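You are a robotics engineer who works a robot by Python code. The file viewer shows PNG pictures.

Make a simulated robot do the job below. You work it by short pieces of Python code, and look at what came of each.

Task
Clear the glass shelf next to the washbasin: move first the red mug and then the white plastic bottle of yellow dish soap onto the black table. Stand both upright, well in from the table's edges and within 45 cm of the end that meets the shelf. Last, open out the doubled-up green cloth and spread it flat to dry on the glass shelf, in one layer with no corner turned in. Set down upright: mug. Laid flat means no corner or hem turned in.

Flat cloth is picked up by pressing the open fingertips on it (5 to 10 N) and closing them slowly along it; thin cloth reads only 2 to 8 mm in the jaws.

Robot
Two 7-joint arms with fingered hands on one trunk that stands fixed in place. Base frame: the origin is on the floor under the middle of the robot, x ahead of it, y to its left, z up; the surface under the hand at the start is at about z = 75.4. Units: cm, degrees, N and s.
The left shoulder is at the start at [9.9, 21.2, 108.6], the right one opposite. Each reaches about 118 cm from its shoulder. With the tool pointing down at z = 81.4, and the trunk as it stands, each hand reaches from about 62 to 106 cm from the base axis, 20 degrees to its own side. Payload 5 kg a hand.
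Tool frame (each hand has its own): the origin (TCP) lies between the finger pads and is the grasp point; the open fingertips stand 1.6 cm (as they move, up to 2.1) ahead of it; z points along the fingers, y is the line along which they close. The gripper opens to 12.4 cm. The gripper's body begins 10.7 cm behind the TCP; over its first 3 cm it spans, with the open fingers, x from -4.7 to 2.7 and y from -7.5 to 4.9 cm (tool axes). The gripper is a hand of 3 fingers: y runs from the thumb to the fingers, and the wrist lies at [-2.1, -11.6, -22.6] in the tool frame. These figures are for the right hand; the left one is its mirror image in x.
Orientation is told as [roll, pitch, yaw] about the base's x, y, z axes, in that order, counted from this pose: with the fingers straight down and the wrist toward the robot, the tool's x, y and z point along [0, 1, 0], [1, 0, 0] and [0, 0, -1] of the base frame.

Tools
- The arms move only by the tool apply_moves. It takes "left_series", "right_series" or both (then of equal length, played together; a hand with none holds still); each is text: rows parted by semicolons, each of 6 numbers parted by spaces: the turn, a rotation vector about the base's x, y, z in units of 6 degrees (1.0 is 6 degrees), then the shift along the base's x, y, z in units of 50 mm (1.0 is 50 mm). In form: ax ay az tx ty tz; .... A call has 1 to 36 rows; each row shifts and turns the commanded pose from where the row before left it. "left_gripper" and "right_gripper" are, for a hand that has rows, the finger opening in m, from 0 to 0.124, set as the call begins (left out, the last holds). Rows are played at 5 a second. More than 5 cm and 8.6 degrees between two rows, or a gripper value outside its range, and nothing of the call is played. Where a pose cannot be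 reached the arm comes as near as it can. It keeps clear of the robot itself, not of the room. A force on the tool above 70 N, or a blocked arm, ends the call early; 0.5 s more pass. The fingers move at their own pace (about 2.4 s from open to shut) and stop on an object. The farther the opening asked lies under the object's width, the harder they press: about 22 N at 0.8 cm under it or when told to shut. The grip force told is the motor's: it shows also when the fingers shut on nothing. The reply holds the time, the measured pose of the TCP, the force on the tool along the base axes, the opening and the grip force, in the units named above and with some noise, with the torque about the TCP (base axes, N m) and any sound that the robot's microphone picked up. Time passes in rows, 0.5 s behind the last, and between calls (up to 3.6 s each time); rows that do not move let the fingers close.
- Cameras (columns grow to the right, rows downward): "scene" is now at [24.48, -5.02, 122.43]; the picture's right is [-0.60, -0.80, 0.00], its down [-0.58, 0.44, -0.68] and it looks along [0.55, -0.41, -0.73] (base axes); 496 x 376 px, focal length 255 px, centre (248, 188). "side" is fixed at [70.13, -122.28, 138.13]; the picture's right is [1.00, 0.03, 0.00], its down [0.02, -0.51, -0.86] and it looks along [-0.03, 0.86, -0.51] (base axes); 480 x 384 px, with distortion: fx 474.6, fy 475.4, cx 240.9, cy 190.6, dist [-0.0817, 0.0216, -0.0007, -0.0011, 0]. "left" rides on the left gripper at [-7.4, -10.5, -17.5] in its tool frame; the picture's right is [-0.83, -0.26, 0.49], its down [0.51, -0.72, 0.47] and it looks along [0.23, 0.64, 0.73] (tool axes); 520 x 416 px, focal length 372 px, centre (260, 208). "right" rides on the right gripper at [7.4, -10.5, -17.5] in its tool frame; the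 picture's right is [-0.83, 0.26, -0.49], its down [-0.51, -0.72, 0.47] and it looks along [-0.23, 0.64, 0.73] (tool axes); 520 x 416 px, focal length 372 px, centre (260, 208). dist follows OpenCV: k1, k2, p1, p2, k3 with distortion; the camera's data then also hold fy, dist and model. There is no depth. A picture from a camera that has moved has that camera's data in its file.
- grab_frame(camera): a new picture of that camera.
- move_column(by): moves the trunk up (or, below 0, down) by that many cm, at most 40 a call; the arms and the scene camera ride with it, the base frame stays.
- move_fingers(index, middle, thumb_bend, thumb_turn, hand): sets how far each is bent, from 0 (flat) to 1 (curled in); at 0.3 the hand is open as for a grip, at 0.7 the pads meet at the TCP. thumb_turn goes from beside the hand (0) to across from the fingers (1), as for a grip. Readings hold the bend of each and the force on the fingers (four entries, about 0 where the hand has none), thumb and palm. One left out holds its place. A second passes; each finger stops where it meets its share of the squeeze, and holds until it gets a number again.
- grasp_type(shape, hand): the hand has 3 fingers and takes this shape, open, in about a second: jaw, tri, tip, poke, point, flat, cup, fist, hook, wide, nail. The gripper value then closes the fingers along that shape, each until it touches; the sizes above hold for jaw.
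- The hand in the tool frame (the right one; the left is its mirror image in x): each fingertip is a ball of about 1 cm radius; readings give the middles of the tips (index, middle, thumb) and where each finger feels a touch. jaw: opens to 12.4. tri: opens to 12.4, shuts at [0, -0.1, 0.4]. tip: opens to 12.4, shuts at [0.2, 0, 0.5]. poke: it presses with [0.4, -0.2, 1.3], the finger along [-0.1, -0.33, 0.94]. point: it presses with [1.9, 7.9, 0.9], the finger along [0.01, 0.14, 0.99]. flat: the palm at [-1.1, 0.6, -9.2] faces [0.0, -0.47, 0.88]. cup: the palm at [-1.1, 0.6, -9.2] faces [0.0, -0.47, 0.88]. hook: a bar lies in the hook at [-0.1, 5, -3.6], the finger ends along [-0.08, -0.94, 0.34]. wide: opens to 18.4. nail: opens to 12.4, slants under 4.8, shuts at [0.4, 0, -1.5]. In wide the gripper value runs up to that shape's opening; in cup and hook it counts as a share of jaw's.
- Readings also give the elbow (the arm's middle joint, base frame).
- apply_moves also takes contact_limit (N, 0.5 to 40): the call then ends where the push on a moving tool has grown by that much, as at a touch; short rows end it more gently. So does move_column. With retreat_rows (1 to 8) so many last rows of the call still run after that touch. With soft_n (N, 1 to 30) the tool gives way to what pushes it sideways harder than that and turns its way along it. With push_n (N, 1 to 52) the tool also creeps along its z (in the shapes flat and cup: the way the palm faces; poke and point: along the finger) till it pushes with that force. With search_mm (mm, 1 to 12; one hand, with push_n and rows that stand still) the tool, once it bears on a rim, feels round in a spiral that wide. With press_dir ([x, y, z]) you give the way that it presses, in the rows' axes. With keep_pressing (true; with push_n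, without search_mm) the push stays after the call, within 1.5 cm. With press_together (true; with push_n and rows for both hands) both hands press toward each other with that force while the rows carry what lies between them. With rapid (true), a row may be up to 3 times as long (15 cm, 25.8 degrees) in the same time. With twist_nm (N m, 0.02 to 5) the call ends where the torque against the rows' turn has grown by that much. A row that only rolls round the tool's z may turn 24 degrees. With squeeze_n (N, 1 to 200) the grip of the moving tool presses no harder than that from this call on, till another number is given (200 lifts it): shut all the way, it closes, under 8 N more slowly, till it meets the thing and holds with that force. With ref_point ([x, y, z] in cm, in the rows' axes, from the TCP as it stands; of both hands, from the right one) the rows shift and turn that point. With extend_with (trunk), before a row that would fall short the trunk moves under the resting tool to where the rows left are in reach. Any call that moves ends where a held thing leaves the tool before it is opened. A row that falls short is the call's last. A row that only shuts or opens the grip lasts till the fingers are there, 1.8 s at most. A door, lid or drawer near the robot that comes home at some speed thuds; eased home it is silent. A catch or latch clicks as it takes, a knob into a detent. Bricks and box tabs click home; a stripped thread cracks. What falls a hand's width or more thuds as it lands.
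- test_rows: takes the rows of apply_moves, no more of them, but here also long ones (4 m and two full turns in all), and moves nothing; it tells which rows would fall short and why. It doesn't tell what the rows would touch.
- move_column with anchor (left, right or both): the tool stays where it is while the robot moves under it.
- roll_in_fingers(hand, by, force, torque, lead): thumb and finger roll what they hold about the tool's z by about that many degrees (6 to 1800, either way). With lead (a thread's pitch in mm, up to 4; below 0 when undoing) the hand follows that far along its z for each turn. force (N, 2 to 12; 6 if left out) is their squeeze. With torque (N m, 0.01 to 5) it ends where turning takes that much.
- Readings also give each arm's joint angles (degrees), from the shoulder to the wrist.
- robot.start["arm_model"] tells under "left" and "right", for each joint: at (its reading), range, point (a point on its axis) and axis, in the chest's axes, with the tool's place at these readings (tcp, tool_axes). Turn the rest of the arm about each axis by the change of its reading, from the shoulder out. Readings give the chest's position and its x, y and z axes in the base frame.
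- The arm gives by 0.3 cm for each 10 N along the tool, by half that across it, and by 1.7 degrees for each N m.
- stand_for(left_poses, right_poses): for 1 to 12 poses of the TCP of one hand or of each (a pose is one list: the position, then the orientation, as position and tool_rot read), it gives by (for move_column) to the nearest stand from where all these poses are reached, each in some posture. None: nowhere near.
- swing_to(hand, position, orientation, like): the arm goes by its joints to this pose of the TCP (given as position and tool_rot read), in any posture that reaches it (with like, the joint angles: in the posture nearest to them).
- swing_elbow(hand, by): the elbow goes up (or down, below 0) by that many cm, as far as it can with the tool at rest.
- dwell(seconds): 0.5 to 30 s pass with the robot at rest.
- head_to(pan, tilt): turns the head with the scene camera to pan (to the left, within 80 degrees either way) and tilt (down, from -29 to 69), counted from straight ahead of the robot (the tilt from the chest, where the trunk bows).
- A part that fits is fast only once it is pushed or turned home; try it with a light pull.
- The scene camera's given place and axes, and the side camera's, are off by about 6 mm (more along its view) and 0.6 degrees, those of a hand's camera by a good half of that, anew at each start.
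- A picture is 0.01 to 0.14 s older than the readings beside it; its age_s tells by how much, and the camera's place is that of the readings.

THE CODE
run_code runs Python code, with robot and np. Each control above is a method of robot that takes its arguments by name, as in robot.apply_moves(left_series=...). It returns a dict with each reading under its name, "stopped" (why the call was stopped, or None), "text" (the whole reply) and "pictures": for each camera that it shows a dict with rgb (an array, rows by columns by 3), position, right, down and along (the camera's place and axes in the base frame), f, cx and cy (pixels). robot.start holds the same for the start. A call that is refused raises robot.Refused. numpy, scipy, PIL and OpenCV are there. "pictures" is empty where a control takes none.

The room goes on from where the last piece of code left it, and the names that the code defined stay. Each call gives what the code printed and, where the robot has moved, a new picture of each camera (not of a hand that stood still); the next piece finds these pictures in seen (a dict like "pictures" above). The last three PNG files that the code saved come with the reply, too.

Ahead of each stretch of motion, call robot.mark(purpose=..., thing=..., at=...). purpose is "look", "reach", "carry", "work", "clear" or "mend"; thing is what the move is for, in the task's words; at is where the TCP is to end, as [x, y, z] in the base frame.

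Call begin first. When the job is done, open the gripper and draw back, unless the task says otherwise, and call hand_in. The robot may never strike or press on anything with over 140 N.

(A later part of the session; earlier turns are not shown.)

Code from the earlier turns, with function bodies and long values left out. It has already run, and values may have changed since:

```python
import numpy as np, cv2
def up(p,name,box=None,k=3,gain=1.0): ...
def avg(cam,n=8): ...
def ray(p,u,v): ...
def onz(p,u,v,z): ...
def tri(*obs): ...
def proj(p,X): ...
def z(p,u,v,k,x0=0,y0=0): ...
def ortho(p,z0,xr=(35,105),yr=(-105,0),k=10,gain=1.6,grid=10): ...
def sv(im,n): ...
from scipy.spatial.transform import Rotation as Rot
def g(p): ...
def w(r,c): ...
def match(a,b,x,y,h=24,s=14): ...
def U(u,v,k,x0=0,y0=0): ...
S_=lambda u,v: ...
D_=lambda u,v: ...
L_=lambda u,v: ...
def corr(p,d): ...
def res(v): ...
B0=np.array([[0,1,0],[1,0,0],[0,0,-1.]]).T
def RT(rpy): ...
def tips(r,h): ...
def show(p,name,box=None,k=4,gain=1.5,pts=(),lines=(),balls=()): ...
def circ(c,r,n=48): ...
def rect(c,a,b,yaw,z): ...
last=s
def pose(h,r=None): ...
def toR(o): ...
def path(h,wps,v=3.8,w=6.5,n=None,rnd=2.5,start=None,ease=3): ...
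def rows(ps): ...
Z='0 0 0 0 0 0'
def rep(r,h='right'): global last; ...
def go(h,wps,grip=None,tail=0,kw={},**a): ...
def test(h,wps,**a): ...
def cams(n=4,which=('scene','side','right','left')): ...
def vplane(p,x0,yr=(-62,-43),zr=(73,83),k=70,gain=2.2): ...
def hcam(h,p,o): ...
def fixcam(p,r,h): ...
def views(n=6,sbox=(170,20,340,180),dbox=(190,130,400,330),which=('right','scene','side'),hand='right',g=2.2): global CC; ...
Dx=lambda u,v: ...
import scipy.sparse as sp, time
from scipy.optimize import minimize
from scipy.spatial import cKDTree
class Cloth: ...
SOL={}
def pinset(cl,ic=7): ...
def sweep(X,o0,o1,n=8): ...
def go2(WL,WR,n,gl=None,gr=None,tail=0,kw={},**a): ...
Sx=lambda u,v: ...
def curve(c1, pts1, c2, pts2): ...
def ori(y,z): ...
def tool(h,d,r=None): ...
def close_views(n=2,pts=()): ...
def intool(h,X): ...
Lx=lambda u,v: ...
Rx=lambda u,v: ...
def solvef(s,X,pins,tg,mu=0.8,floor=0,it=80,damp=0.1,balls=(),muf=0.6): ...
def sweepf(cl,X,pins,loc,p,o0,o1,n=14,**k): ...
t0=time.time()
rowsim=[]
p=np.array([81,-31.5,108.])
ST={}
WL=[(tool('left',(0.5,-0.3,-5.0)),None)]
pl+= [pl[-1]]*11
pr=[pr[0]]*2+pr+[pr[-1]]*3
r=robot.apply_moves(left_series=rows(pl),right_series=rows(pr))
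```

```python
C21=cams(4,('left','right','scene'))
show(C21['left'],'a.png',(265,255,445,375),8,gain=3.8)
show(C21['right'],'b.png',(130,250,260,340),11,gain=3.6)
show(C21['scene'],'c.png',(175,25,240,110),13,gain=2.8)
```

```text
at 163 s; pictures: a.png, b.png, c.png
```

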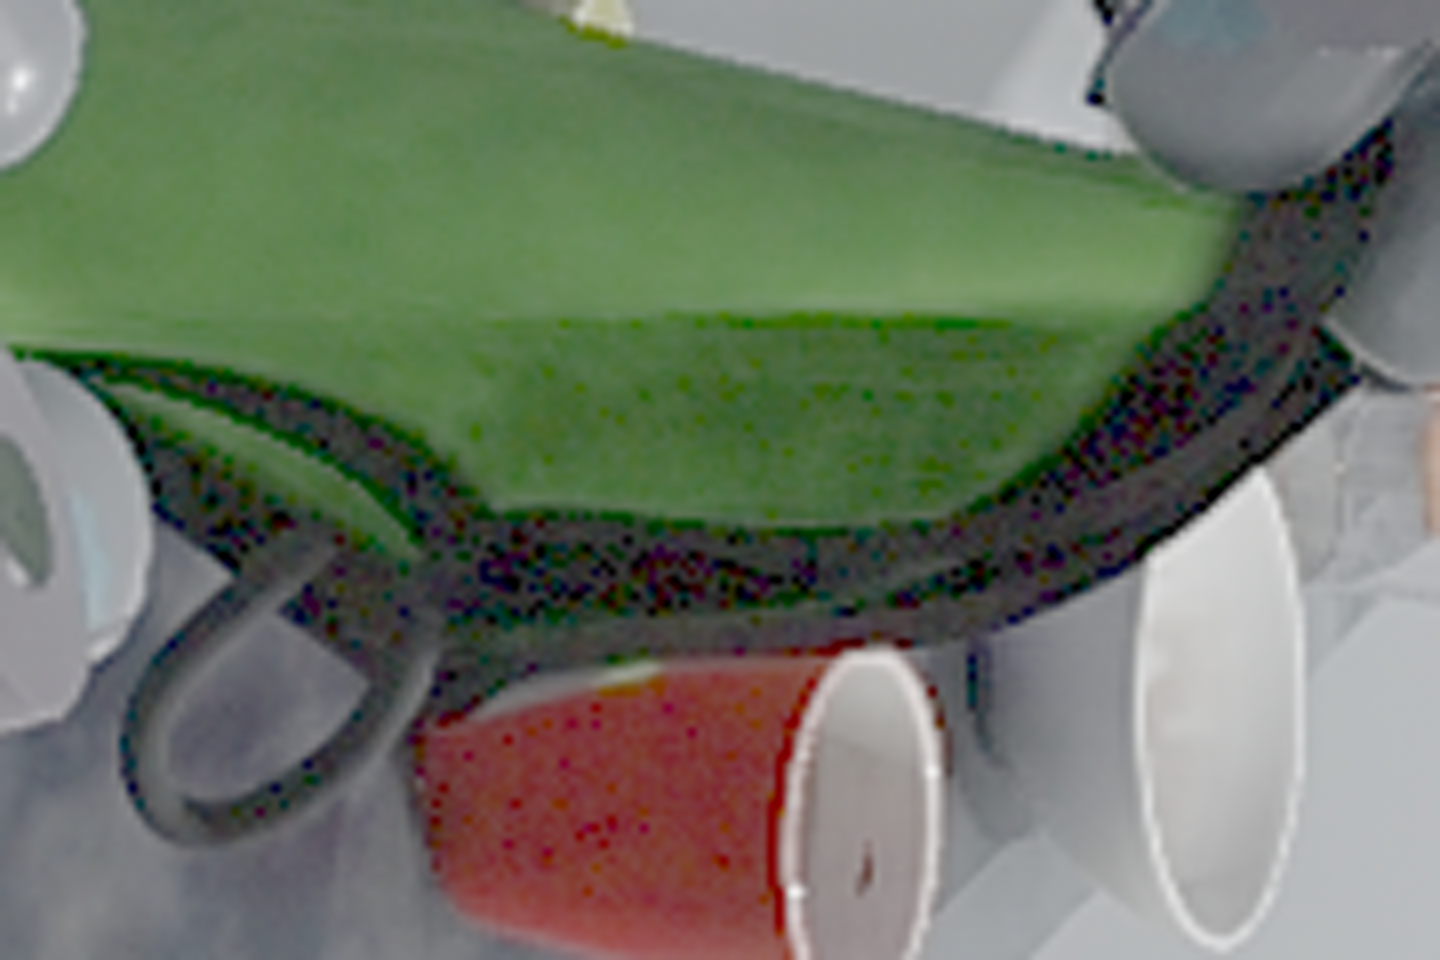

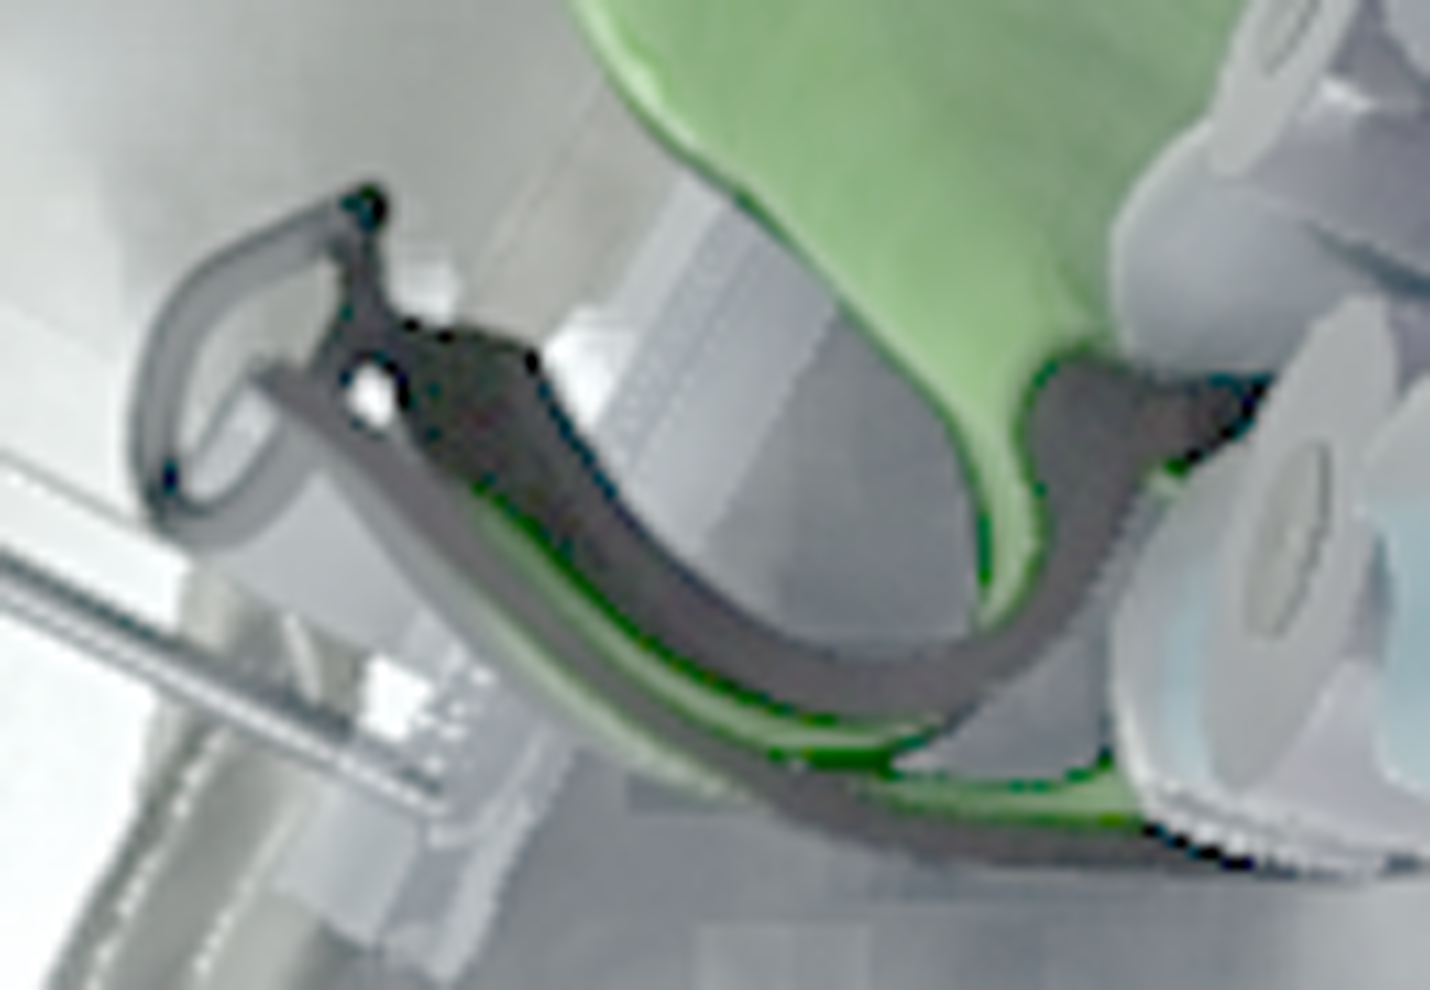

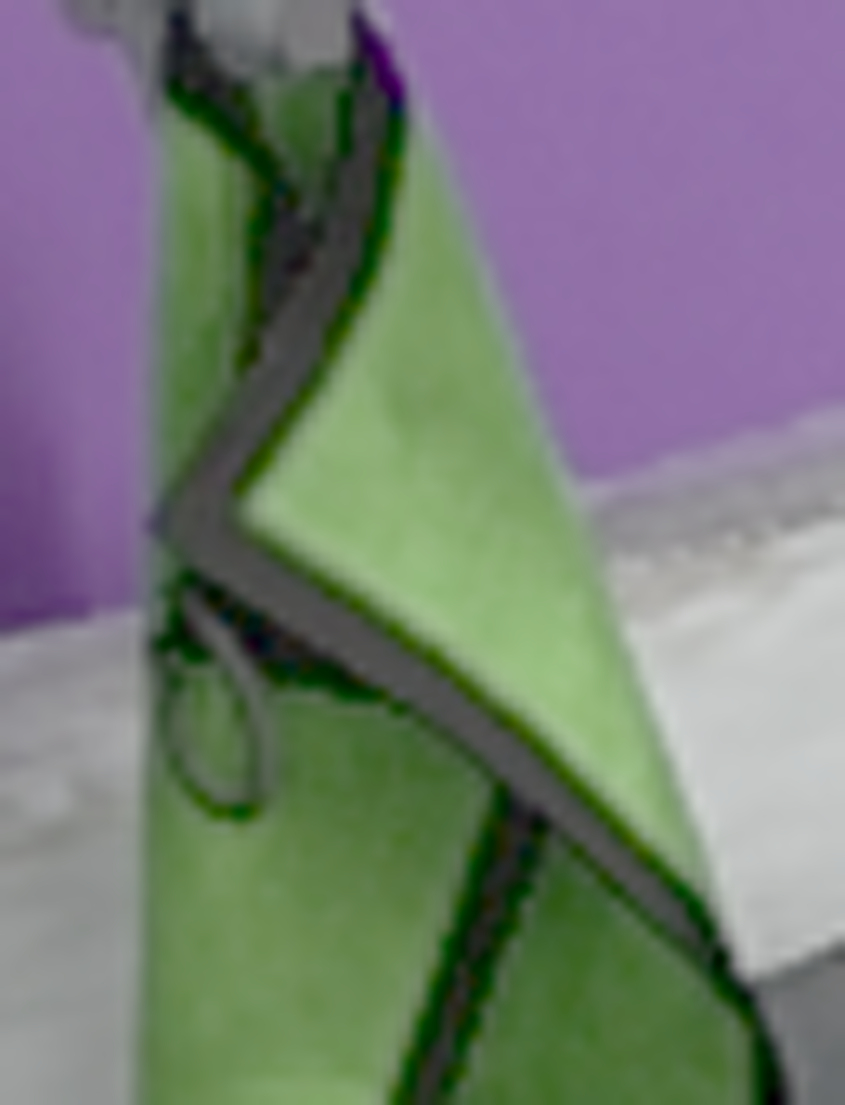

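```python
lf,rt,sc=C21['left'],C21['right'],C21['scene']
Lx=lambda u,v:(lf,*U(u,v,8,265,255));Rx=lambda u,v:(rt,*U(u,v,11,130,250));Sx=lambda u,v:(sc,*U(u,v,13,175,25))
F={'B tip':(Rx(258,375),Sx(152,527)),'loop a':(Rx(362,205),Lx(320,545),Sx(165,645)),'loop b':(Rx(365,320),Lx(430,590),Sx(190,590)),'loop end':(Rx(175,510),Lx(185,820),Sx(235,810))}
PT={}
for k_,o in F.items(): PT[k_]=tri(*o)[0];print(k_,tri(*o))
print('B short edge');curve(sc,[Sx(205,445),Sx(255,365),Sx(300,280),Sx(340,170)],rt,[Rx(258,375),Rx(400,490),Rx(560,640),Rx(720,760),Rx(900,830),Rx(1150,850)])
print('B tip in left',((proj(lf,PT['B tip'])[0]-(265,255)+.5)*8).round())
print('A short edge');curve(lf,[Lx(480,600),Lx(600,600),Lx(760,590),Lx(900,565)],rt,[Rx(390,380),Rx(470,470),Rx(600,600),Rx(760,700),Rx(900,710),Rx(1030,650)])
print('A long edge');curve(lf,[Lx(380,500),Lx(300,440),Lx(200,400)],sc,[Sx(190,600),Sx(270,680),Sx(380,700),Sx(520,790)])
print('B long edge');curve(lf,[Lx(430,730),Lx(350,670),Lx(250,590),Lx(170,520)],sc,[Sx(152,527),Sx(260,610),Sx(400,700),Sx(540,815),Sx(720,980)])
```

```text
B tip (array([ 75.36, -27.01, 101.94]), [0.02, 0.02])
loop a (array([ 76.05, -27.21,  99.93]), [0.12, 0.14, 0.09])
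loop b (array([ 75.63, -27.57, 100.81]), [0.11, 0.1, 0.08])
loop end (array([ 73.37, -27.07,  98.29]), [0.25, 0.11, 0.33])
B short edge
   (array([ 75.36, -28.15, 102.91]), [0.01, 0.01])
   (array([ 75.31, -29.19, 103.88]), [0.0, 0.0])
   (array([ 75.41, -30.21, 104.86]), [0.0, 0.0])
   (array([ 76.07, -31.47, 106.01]), [0.01, 0.01])
B tip in left [503. 658.]
A short edge
   (array([ 75.43, -28.03, 101.13]), [0.0, 0.0])
   (array([ 75.18, -29.14, 101.66]), [0.0, 0.0])
   (array([ 75.55, -28.97, 103.29]), [0.02, 0.02])
   (array([ 76.27, -27.9 , 105.05]), [0.0, 0.0])
A long edge
   (array([ 76.23, -27.91, 100.27]), [0.0, 0.0])
   (array([ 76.31, -29.07,  98.68]), [0.03, 0.03])
   (array([ 76.72, -29.  ,  98.13]), [0.47, 0.47])
B long edge
   (array([ 73.55, -29.51,  99.51]), [0.0, 0.0])
   (array([ 73.02, -31.84,  97.04]), [0.0, 0.0])
   (array([ 72.65, -34.5 ,  93.85]), [0.0, 0.0])
   (array([ 73.08, -35.48,  92.32]), [0.27, 0.27])
at 163 s; pictures: none, as the robot has not moved
```

```python
Bt=PT['B tip'];s_=np.array([0,-0.76,0.65]);l_=np.array([-0.4,-0.6,-0.69]);l_-=s_*(s_@l_);l_/=np.linalg.norm(l_);n_=np.cross(s_,l_);print(l_,n_)
OL=ori((0.96,-0.08,-0.26),(-0.22,-0.72,-0.64));M=OL.as_matrix()@B0;print(OL.as_euler('xyz',degrees=True))
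def tcp_for_index(S,Lg,N): return Bt+S*s_+Lg*l_+N*n_-M@np.array([-0.78,1.75,0.46])
pre=tcp_for_index(1.55,-2.2,1.45);print(pre,tcp_for_index(1.55,1.1,1.45))
robot.mark(purpose='reach',thing='green cloth',at=tcp_for_index(1.55,1.1,1.45).round(1).tolist())
r=go('left',[(pre+np.array([0.4,1.6,0.6]),OL),(pre,OL)],v=1.8,w=5,ease=2,rnd=0.8)
At=np.array([75.85,-27.4,100.4])
def close_views(n=2,pts=(),rb=(90,200,260,350)):
    C=cams(n,('left','right','scene'));tp=tips(last,'left');print(tp.round(2))
    show(C['left'],'a.png',(205,215,385,365),8,gain=3.6,pts=pts,balls=tp)
    show(C['right'],'b.png',rb,8,gain=3.2,pts=pts,balls=tp)
    show(C['scene'],'c.png',(150,25,240,110),11,gain=2.6,pts=pts,balls=tp)
    return C
C22=close_views(pts=[Bt,At])
```

```text
[-0.4007936  -0.5954791  -0.69625364] [ 0.91621418 -0.26051584 -0.30460314]
[-47.98526057  14.60694315  -4.19120852]
[ 75.87616301 -26.2653941  104.21605886] [ 74.55354412 -28.23047512 101.91842185]
t 165.8 stopped None {'position': [75.75, -26.07, 104.04], 'tool_rot': [-47.9, 14.4, -4.4], 'force': [0.8, -0.6, -0.1], 'torque': [0.03, 0.04, 0.0], 'grip_width': 1.44, 'finger_force': 0.2, 'finger forces': [0.0, 0.0, 0.1, 0.0, 0.1, 0.0], 'joint angles': [140.5, 20.2, -94.0, 96.0, 84.2, -44.7, 101.2], 'elbow': [54.78, 34.31, 119.85]}
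[[ 77.43 -27.07 103.87]
 [ 77.02 -25.46 102.19]
 [ 73.91 -26.21 104.2 ]]
at 169 s; pictures: scene, left, side, a.png, b.png, c.png
```

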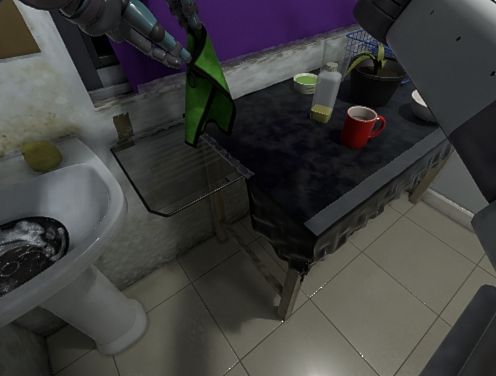

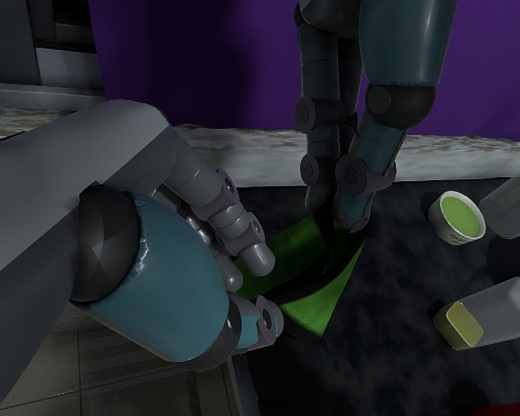

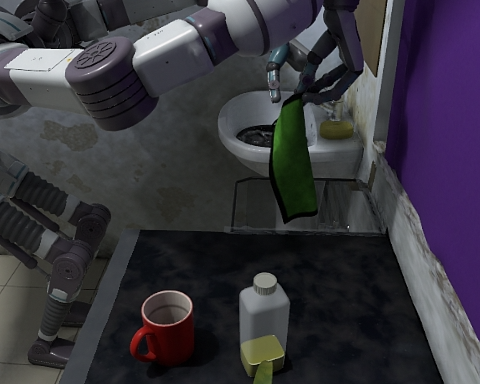

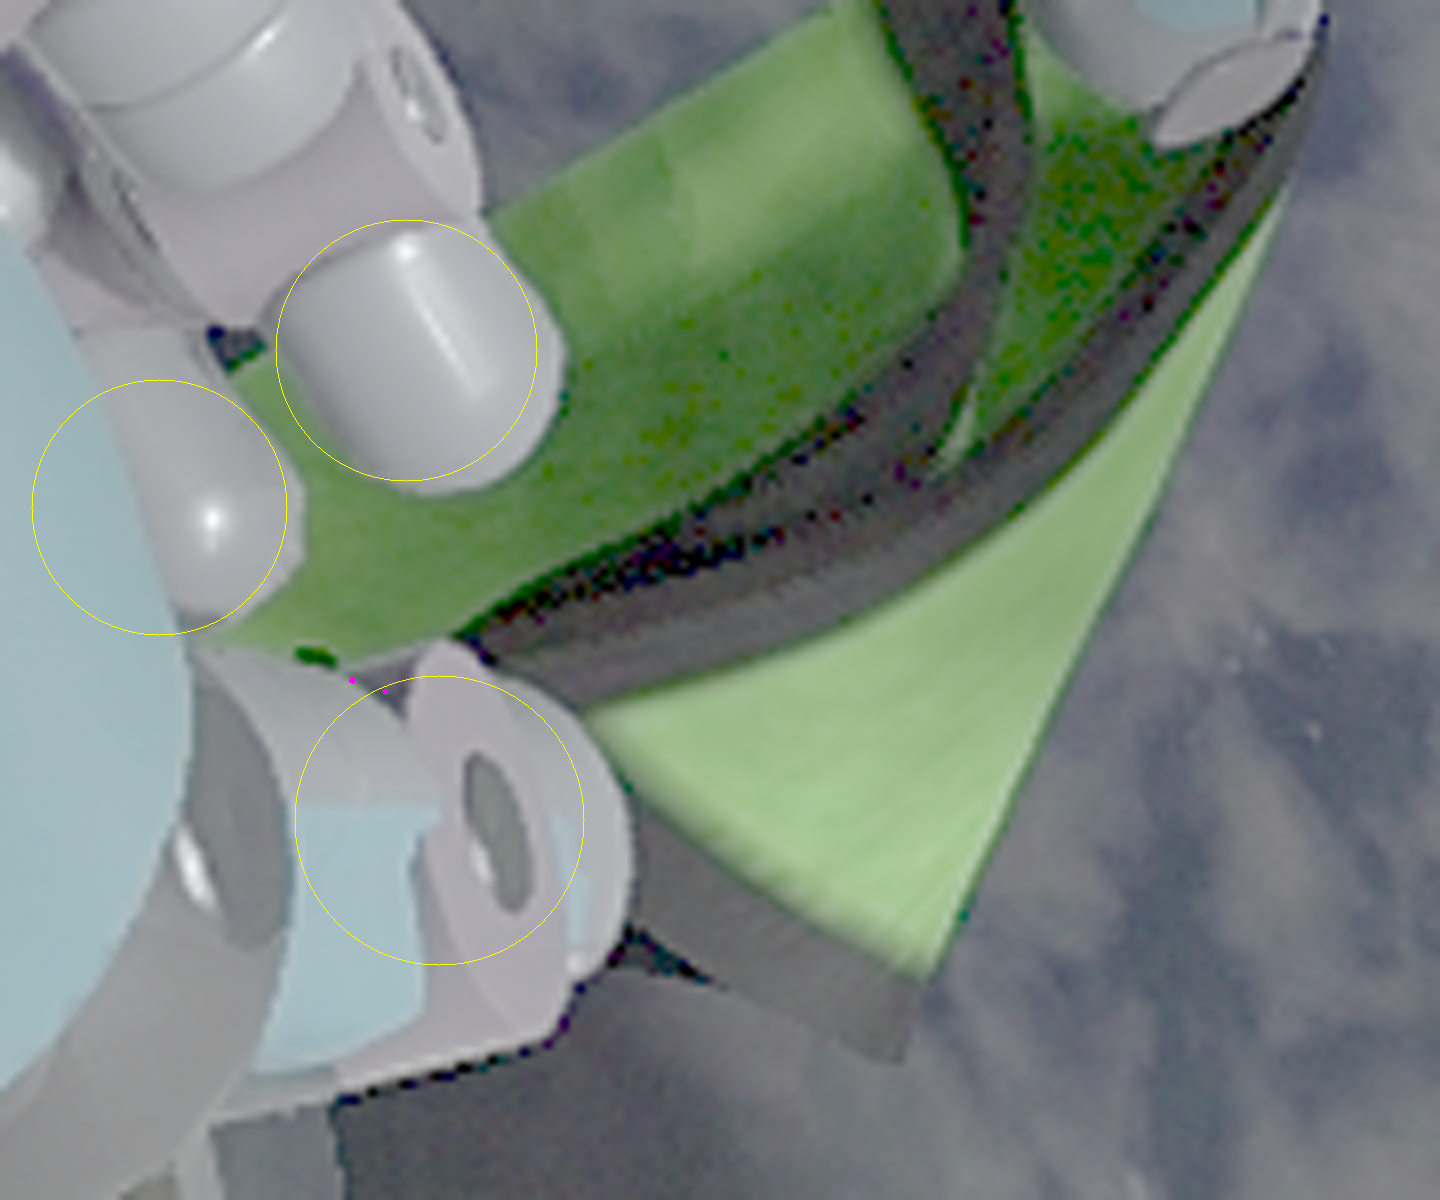

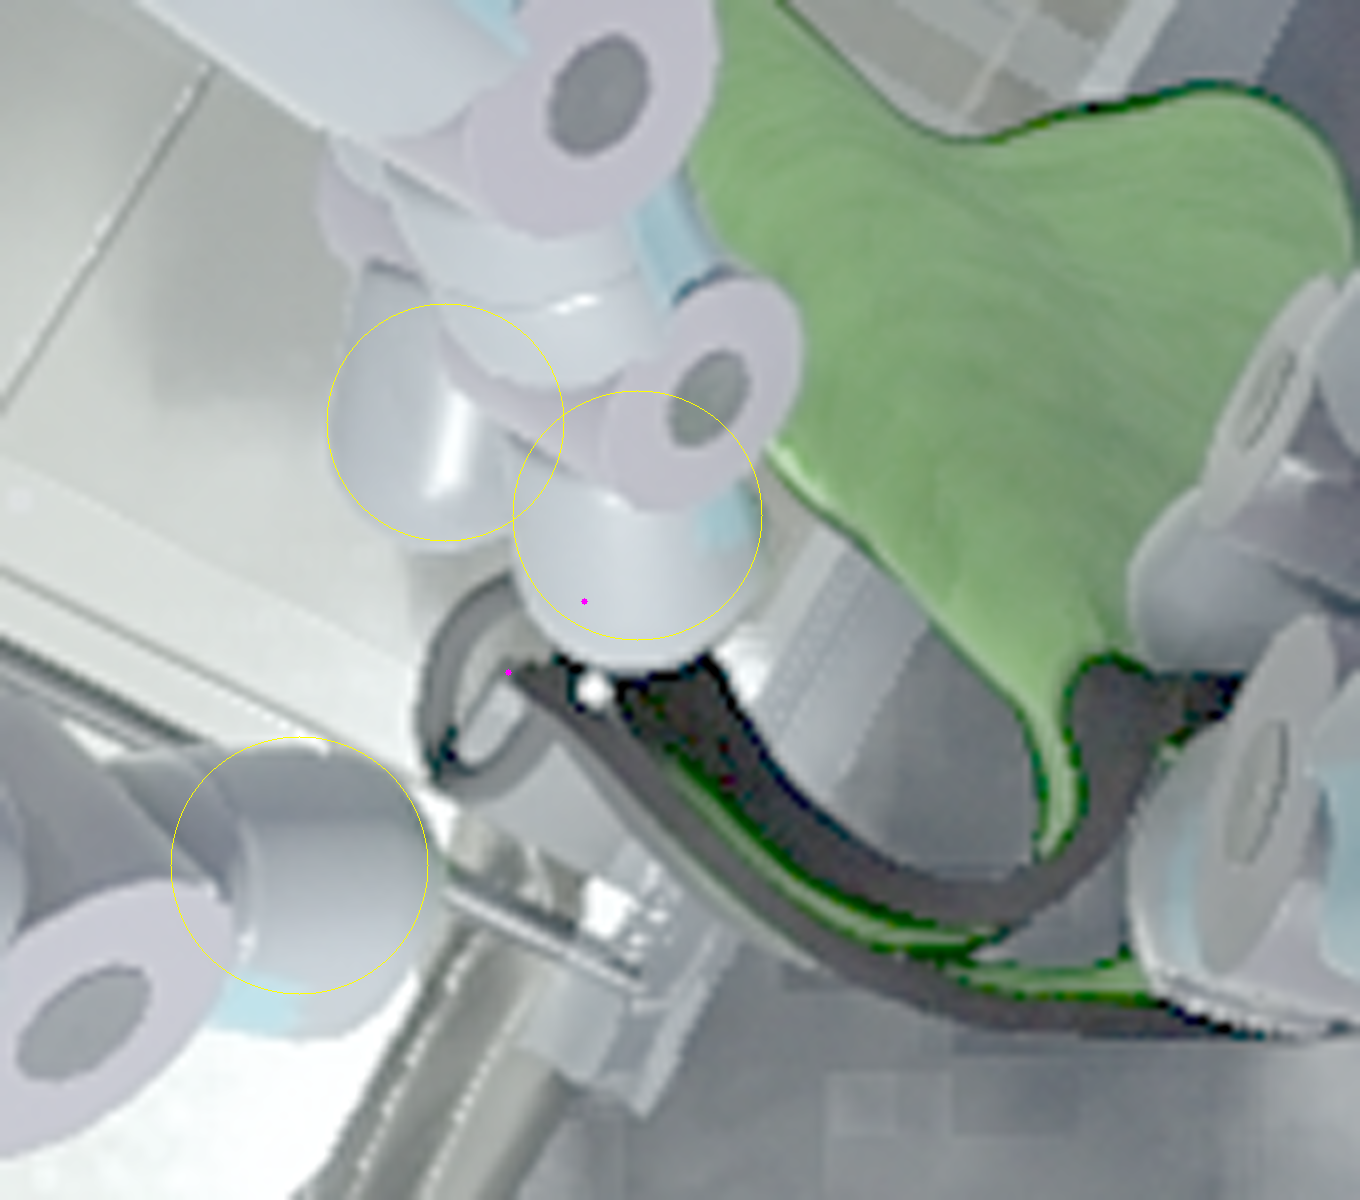

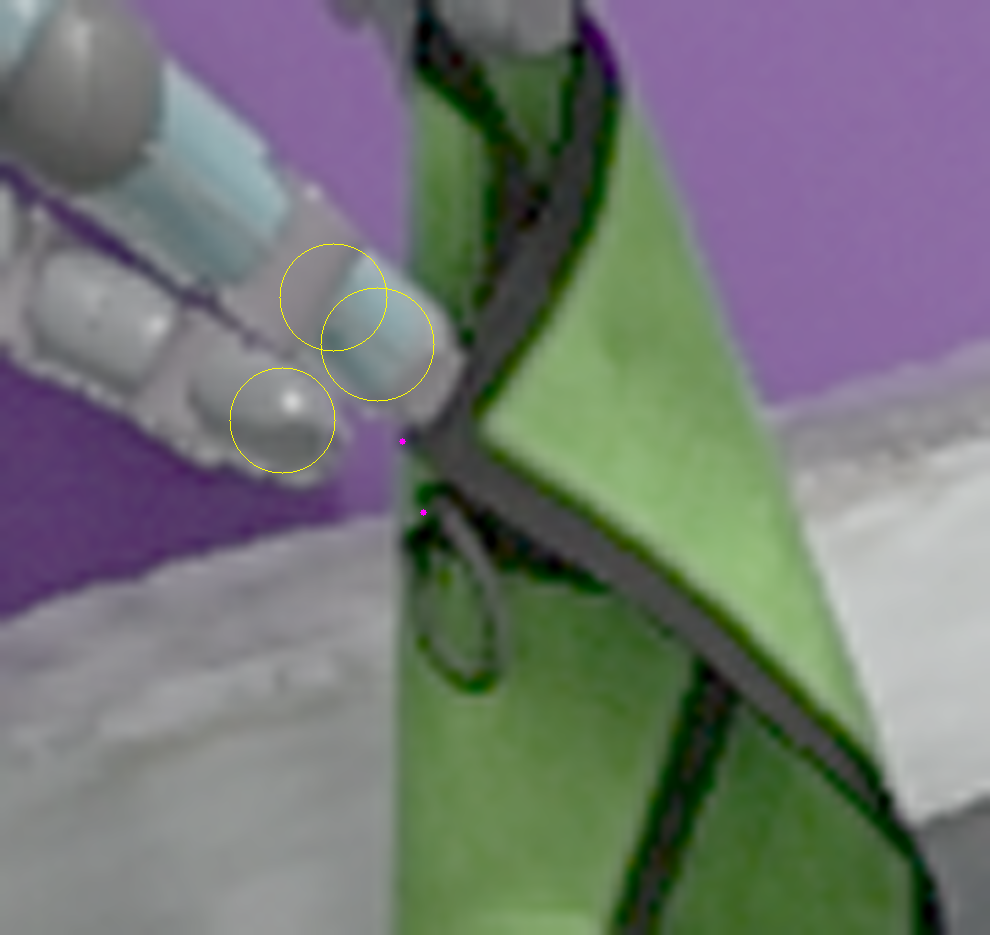

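```python
r=go('left',[(tcp_for_index(1.55,0.9,1.5),OL)],n=7,ease=1.5)
C23=close_views(pts=[Bt,At],rb=(90,220,260,370))
```

```text
t 175.1 stopped None {'position': [74.57, -28.26, 102.21], 'tool_rot': [-47.9, 14.4, -4.4], 'force': [-0.2, 0.0, -0.2], 'torque': [-0.02, -0.01, -0.01], 'grip_width': 1.44, 'finger_force': 0.0, 'finger forces': [0.1, 0.0, 0.0, 0.1, 0.0, 0.0], 'joint angles': [139.4, 18.3, -94.6, 96.6, 80.5, -44.1, 105.0], 'elbow': [55.33, 32.97, 118.86]}
[[ 76.25 -29.26 102.04]
 [ 75.84 -27.65 100.36]
 [ 72.73 -28.4  102.37]]
at 178 s; pictures: scene, left, side, a.png, b.png, c.png
```

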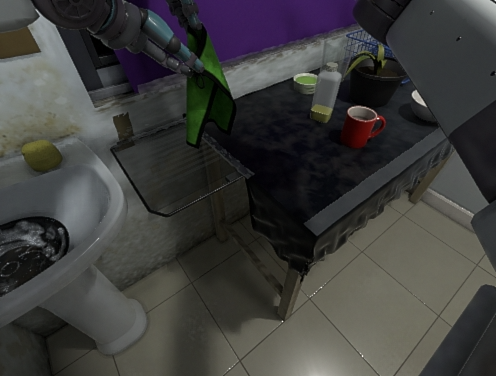

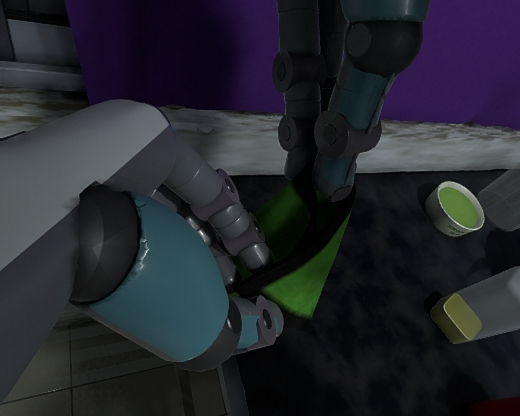

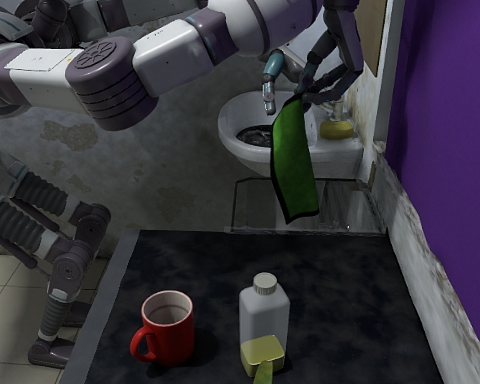

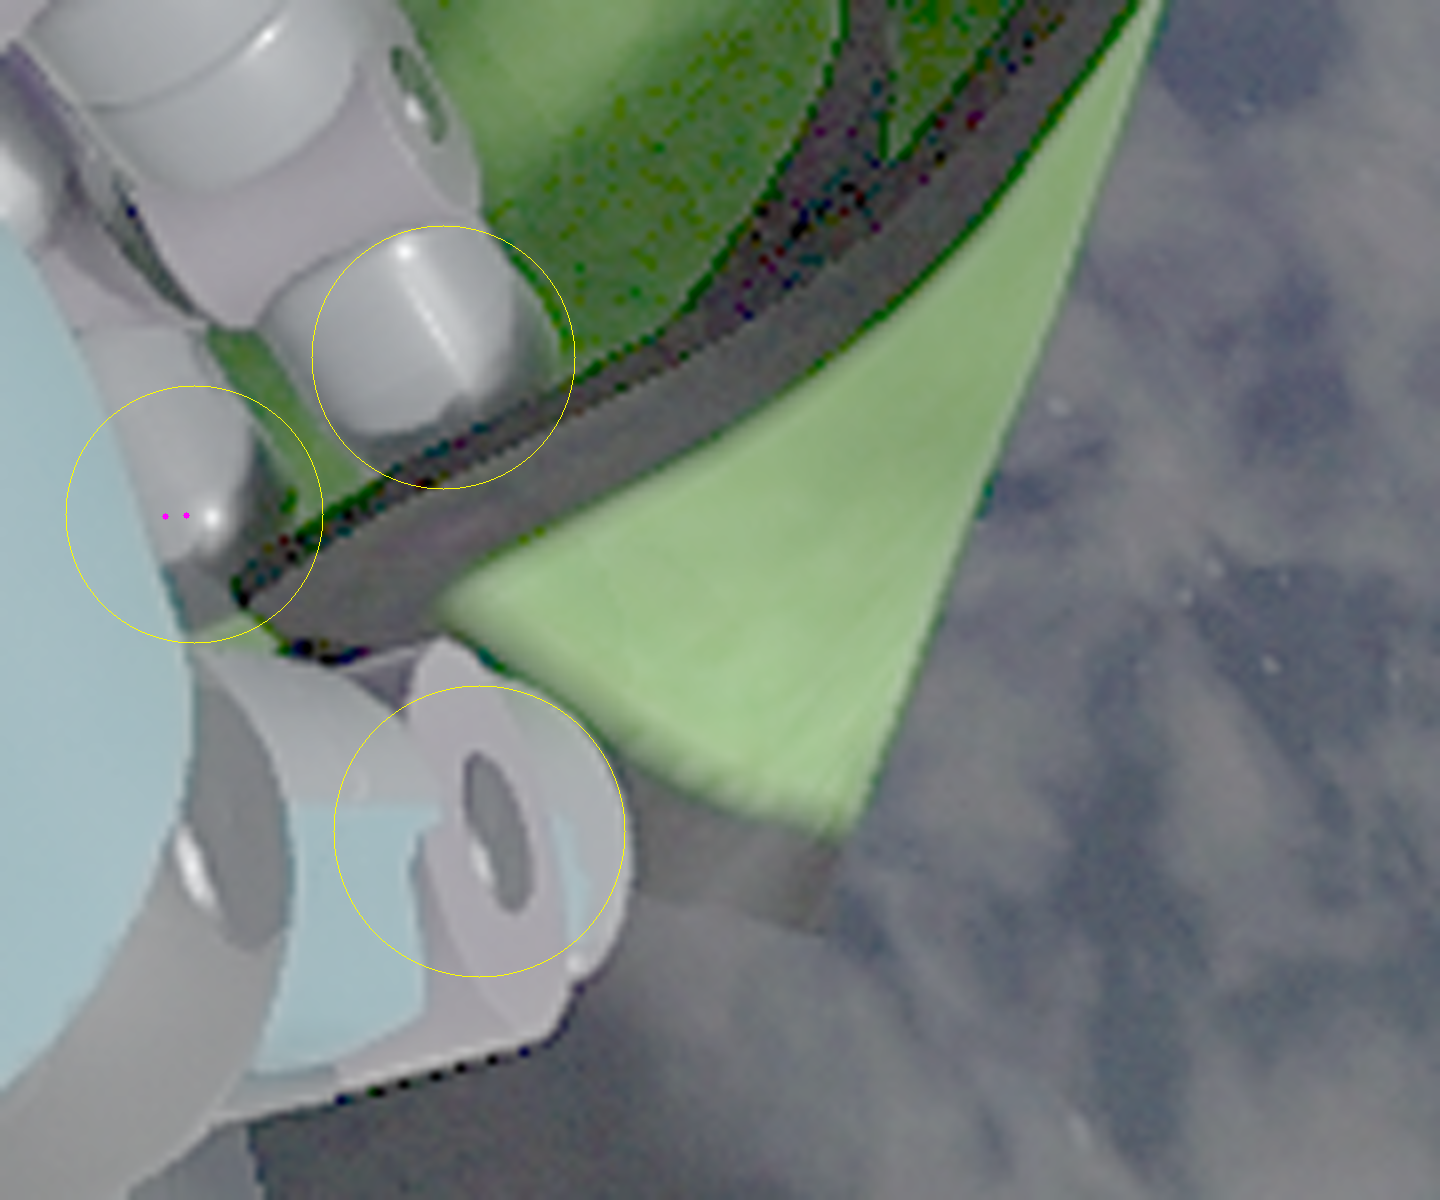

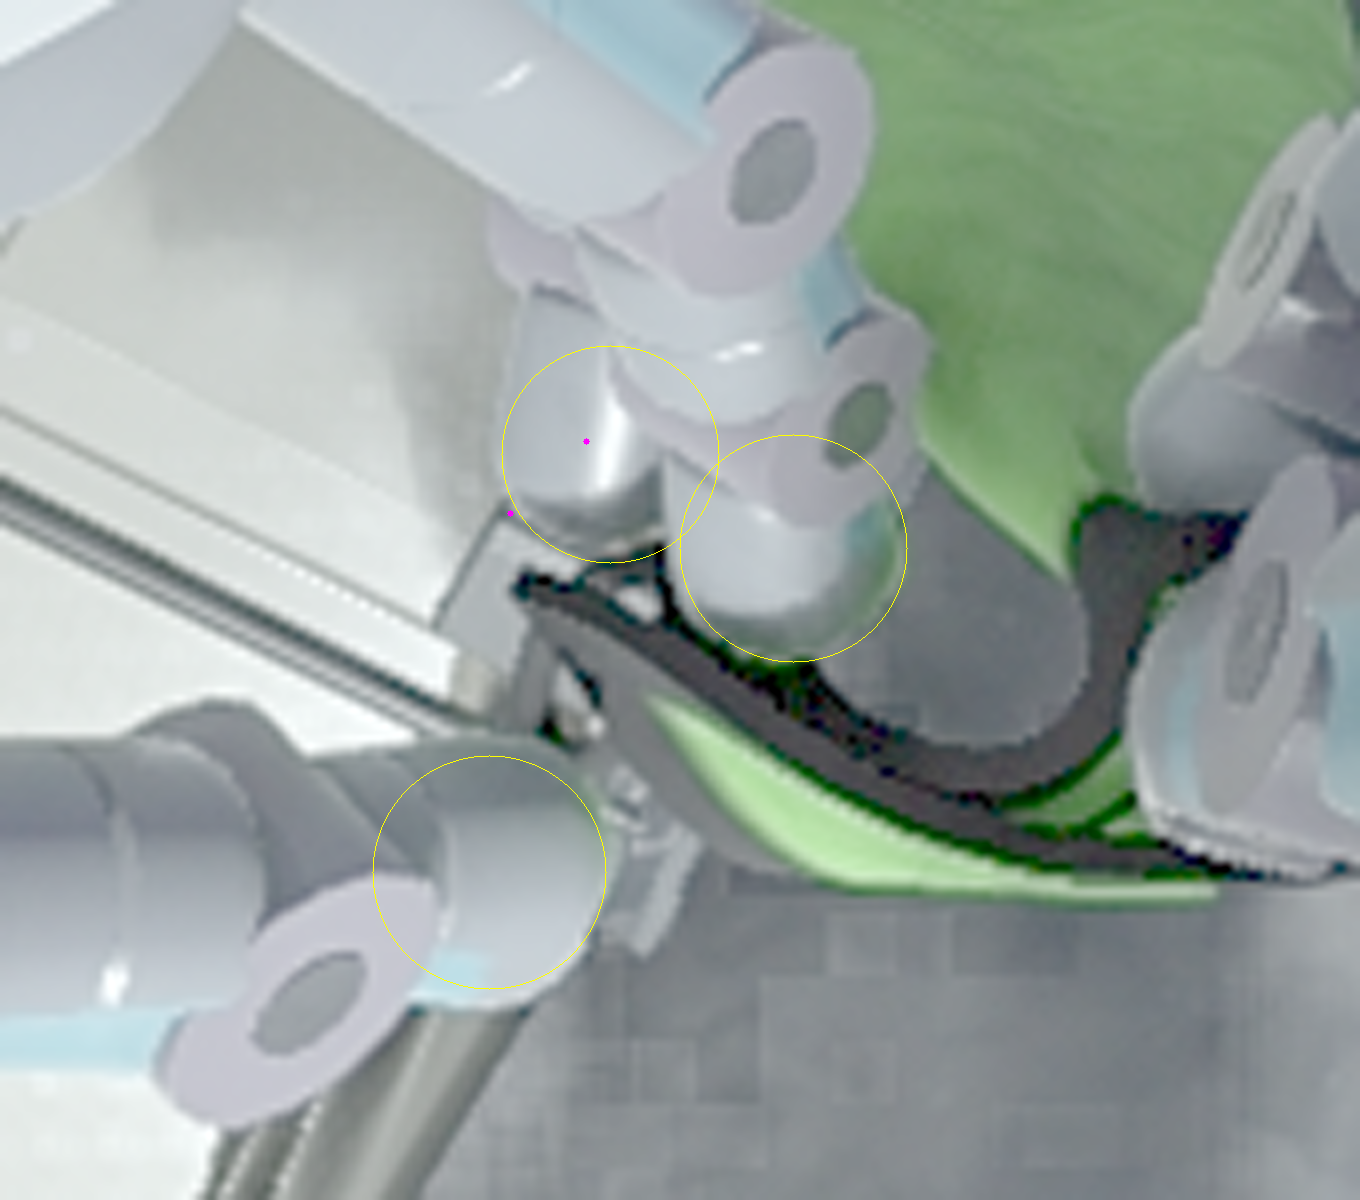

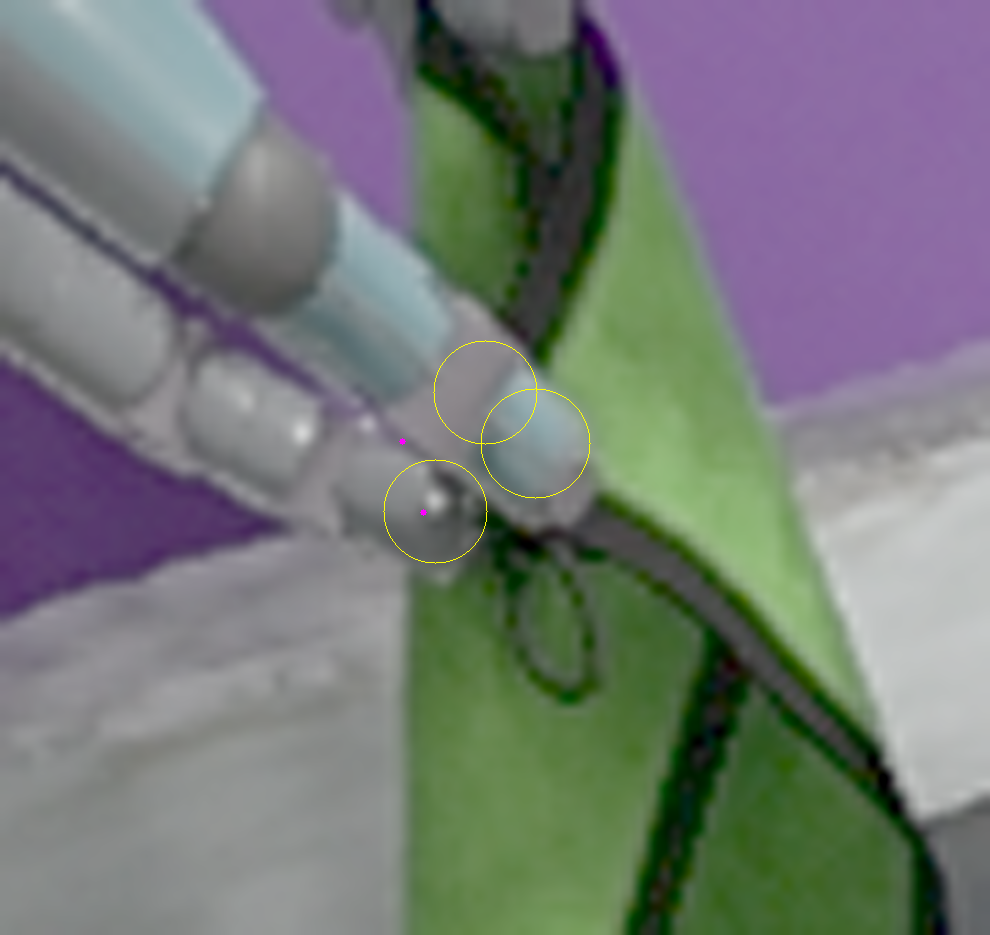

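```python
lf,rt,sc=C23['left'],C23['right'],C23['scene']
Lx=lambda u,v:(lf,*U(u,v,8,205,215));Rx=lambda u,v:(rt,*U(u,v,8,90,220));Sx=lambda u,v:(sc,*U(u,v,11,150,25))
for k_,o in {'B tip':(Lx(238,595),Rx(520,590)),'B green':(Lx(440,605),Rx(650,700)),'loop a':(Sx(505,550),Lx(315,652)),'loop a2':(Sx(505,550),Rx(660,550))}.items():
    X,e=tri(*o);print(k_,X,e,intool('left',X))
def curveT(h,c1,pts1,c2,pts2):
    P2=np.array([q[1:] for q in pts2]);t=np.linspace(0,len(P2)-1,150);Q=np.c_[np.interp(t,range(len(P2)),P2[:,0]),np.interp(t,range(len(P2)),P2[:,1])]
    for a in pts1:
        best=min((tri(a,(c2,*q)) for q in Q),key=lambda x:x[1][0]);print('  ',best,intool(h,best[0]))
print('B short edge');curveT('left',lf,[Lx(330,530),Lx(450,460),Lx(580,395),Lx(750,300)],rt,[Rx(520,590),Rx(620,640),Rx(720,710),Rx(850,790),Rx(1000,845),Rx(1150,865)])
print(last['left_fingertips'])
```

```text
B tip [ 74.78 -27.4  101.69] [0.06, 0.06] [ 0.93  0.27 -0.33]
B green [ 74.46 -28.88 101.73] [0.04, 0.04] [-0.06  0.06  0.79]
loop a [ 74.79 -28.53  99.77] [0.05, 0.05] [1.54 0.84 1.73]
loop a2 [ 75.1  -28.61  99.62] [0.01, 0.01] [1.55 1.18 1.82]
B short edge
   (array([ 74.96, -27.85, 102.42]), [0.0, 0.0]) [ 0.08  0.29 -0.52]
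   (array([ 75.12, -28.57, 103.12]), [0.0, 0.0]) [-0.94  0.33 -0.49]
   (array([ 75.22, -29.31, 103.85]), [0.01, 0.01]) [-1.98  0.3  -0.45]
   (array([ 75.42, -30.32, 104.75]), [0.0, 0.0]) [-3.34  0.34 -0.34]
[[-0.78, 1.74, 0.46], [1.58, 1.64, 0.47], [0.03, -1.81, 0.41]]
at 178 s; pictures: none, as the robot has not moved
```

```python
ser=rows(path('left',[(tool('left',(-0.15,0.45,0.1)),OL)],n=2,ease=0.01))+';'+Z
r=rep(robot.apply_moves(left_series=ser,left_gripper=0.0,squeeze_n=12),'left');print(r['left_fingertips'])
C24=close_views(1,rb=(90,220,260,370))
```

```text
t 183.7 stopped None {'position': [75.05, -28.5, 102.1], 'tool_rot': [-48.0, 15.1, -3.9], 'force': [0.6, 0.2, -0.8], 'torque': [0.0, 0.0, 0.01], 'grip_width': 0.0, 'finger_force': 0.5, 'finger forces': [0.0, 0.0, 0.0, 0.1, 0.1, 0.0], 'joint angles': [139.1, 17.8, -94.5, 95.7, 81.0, -44.4, 105.0], 'elbow': [55.32, 32.39, 118.7]}
[[-0.91, 1.07, 0.6], [1.54, 0.69, 0.52], [0.05, -1.06, 0.47]]
[[ 76.08 -29.63 102.09]
 [ 75.37 -27.88 100.48]
 [ 73.92 -28.74 102.04]]
at 185 s; pictures: scene, left, side, a.png, b.png, c.png
```

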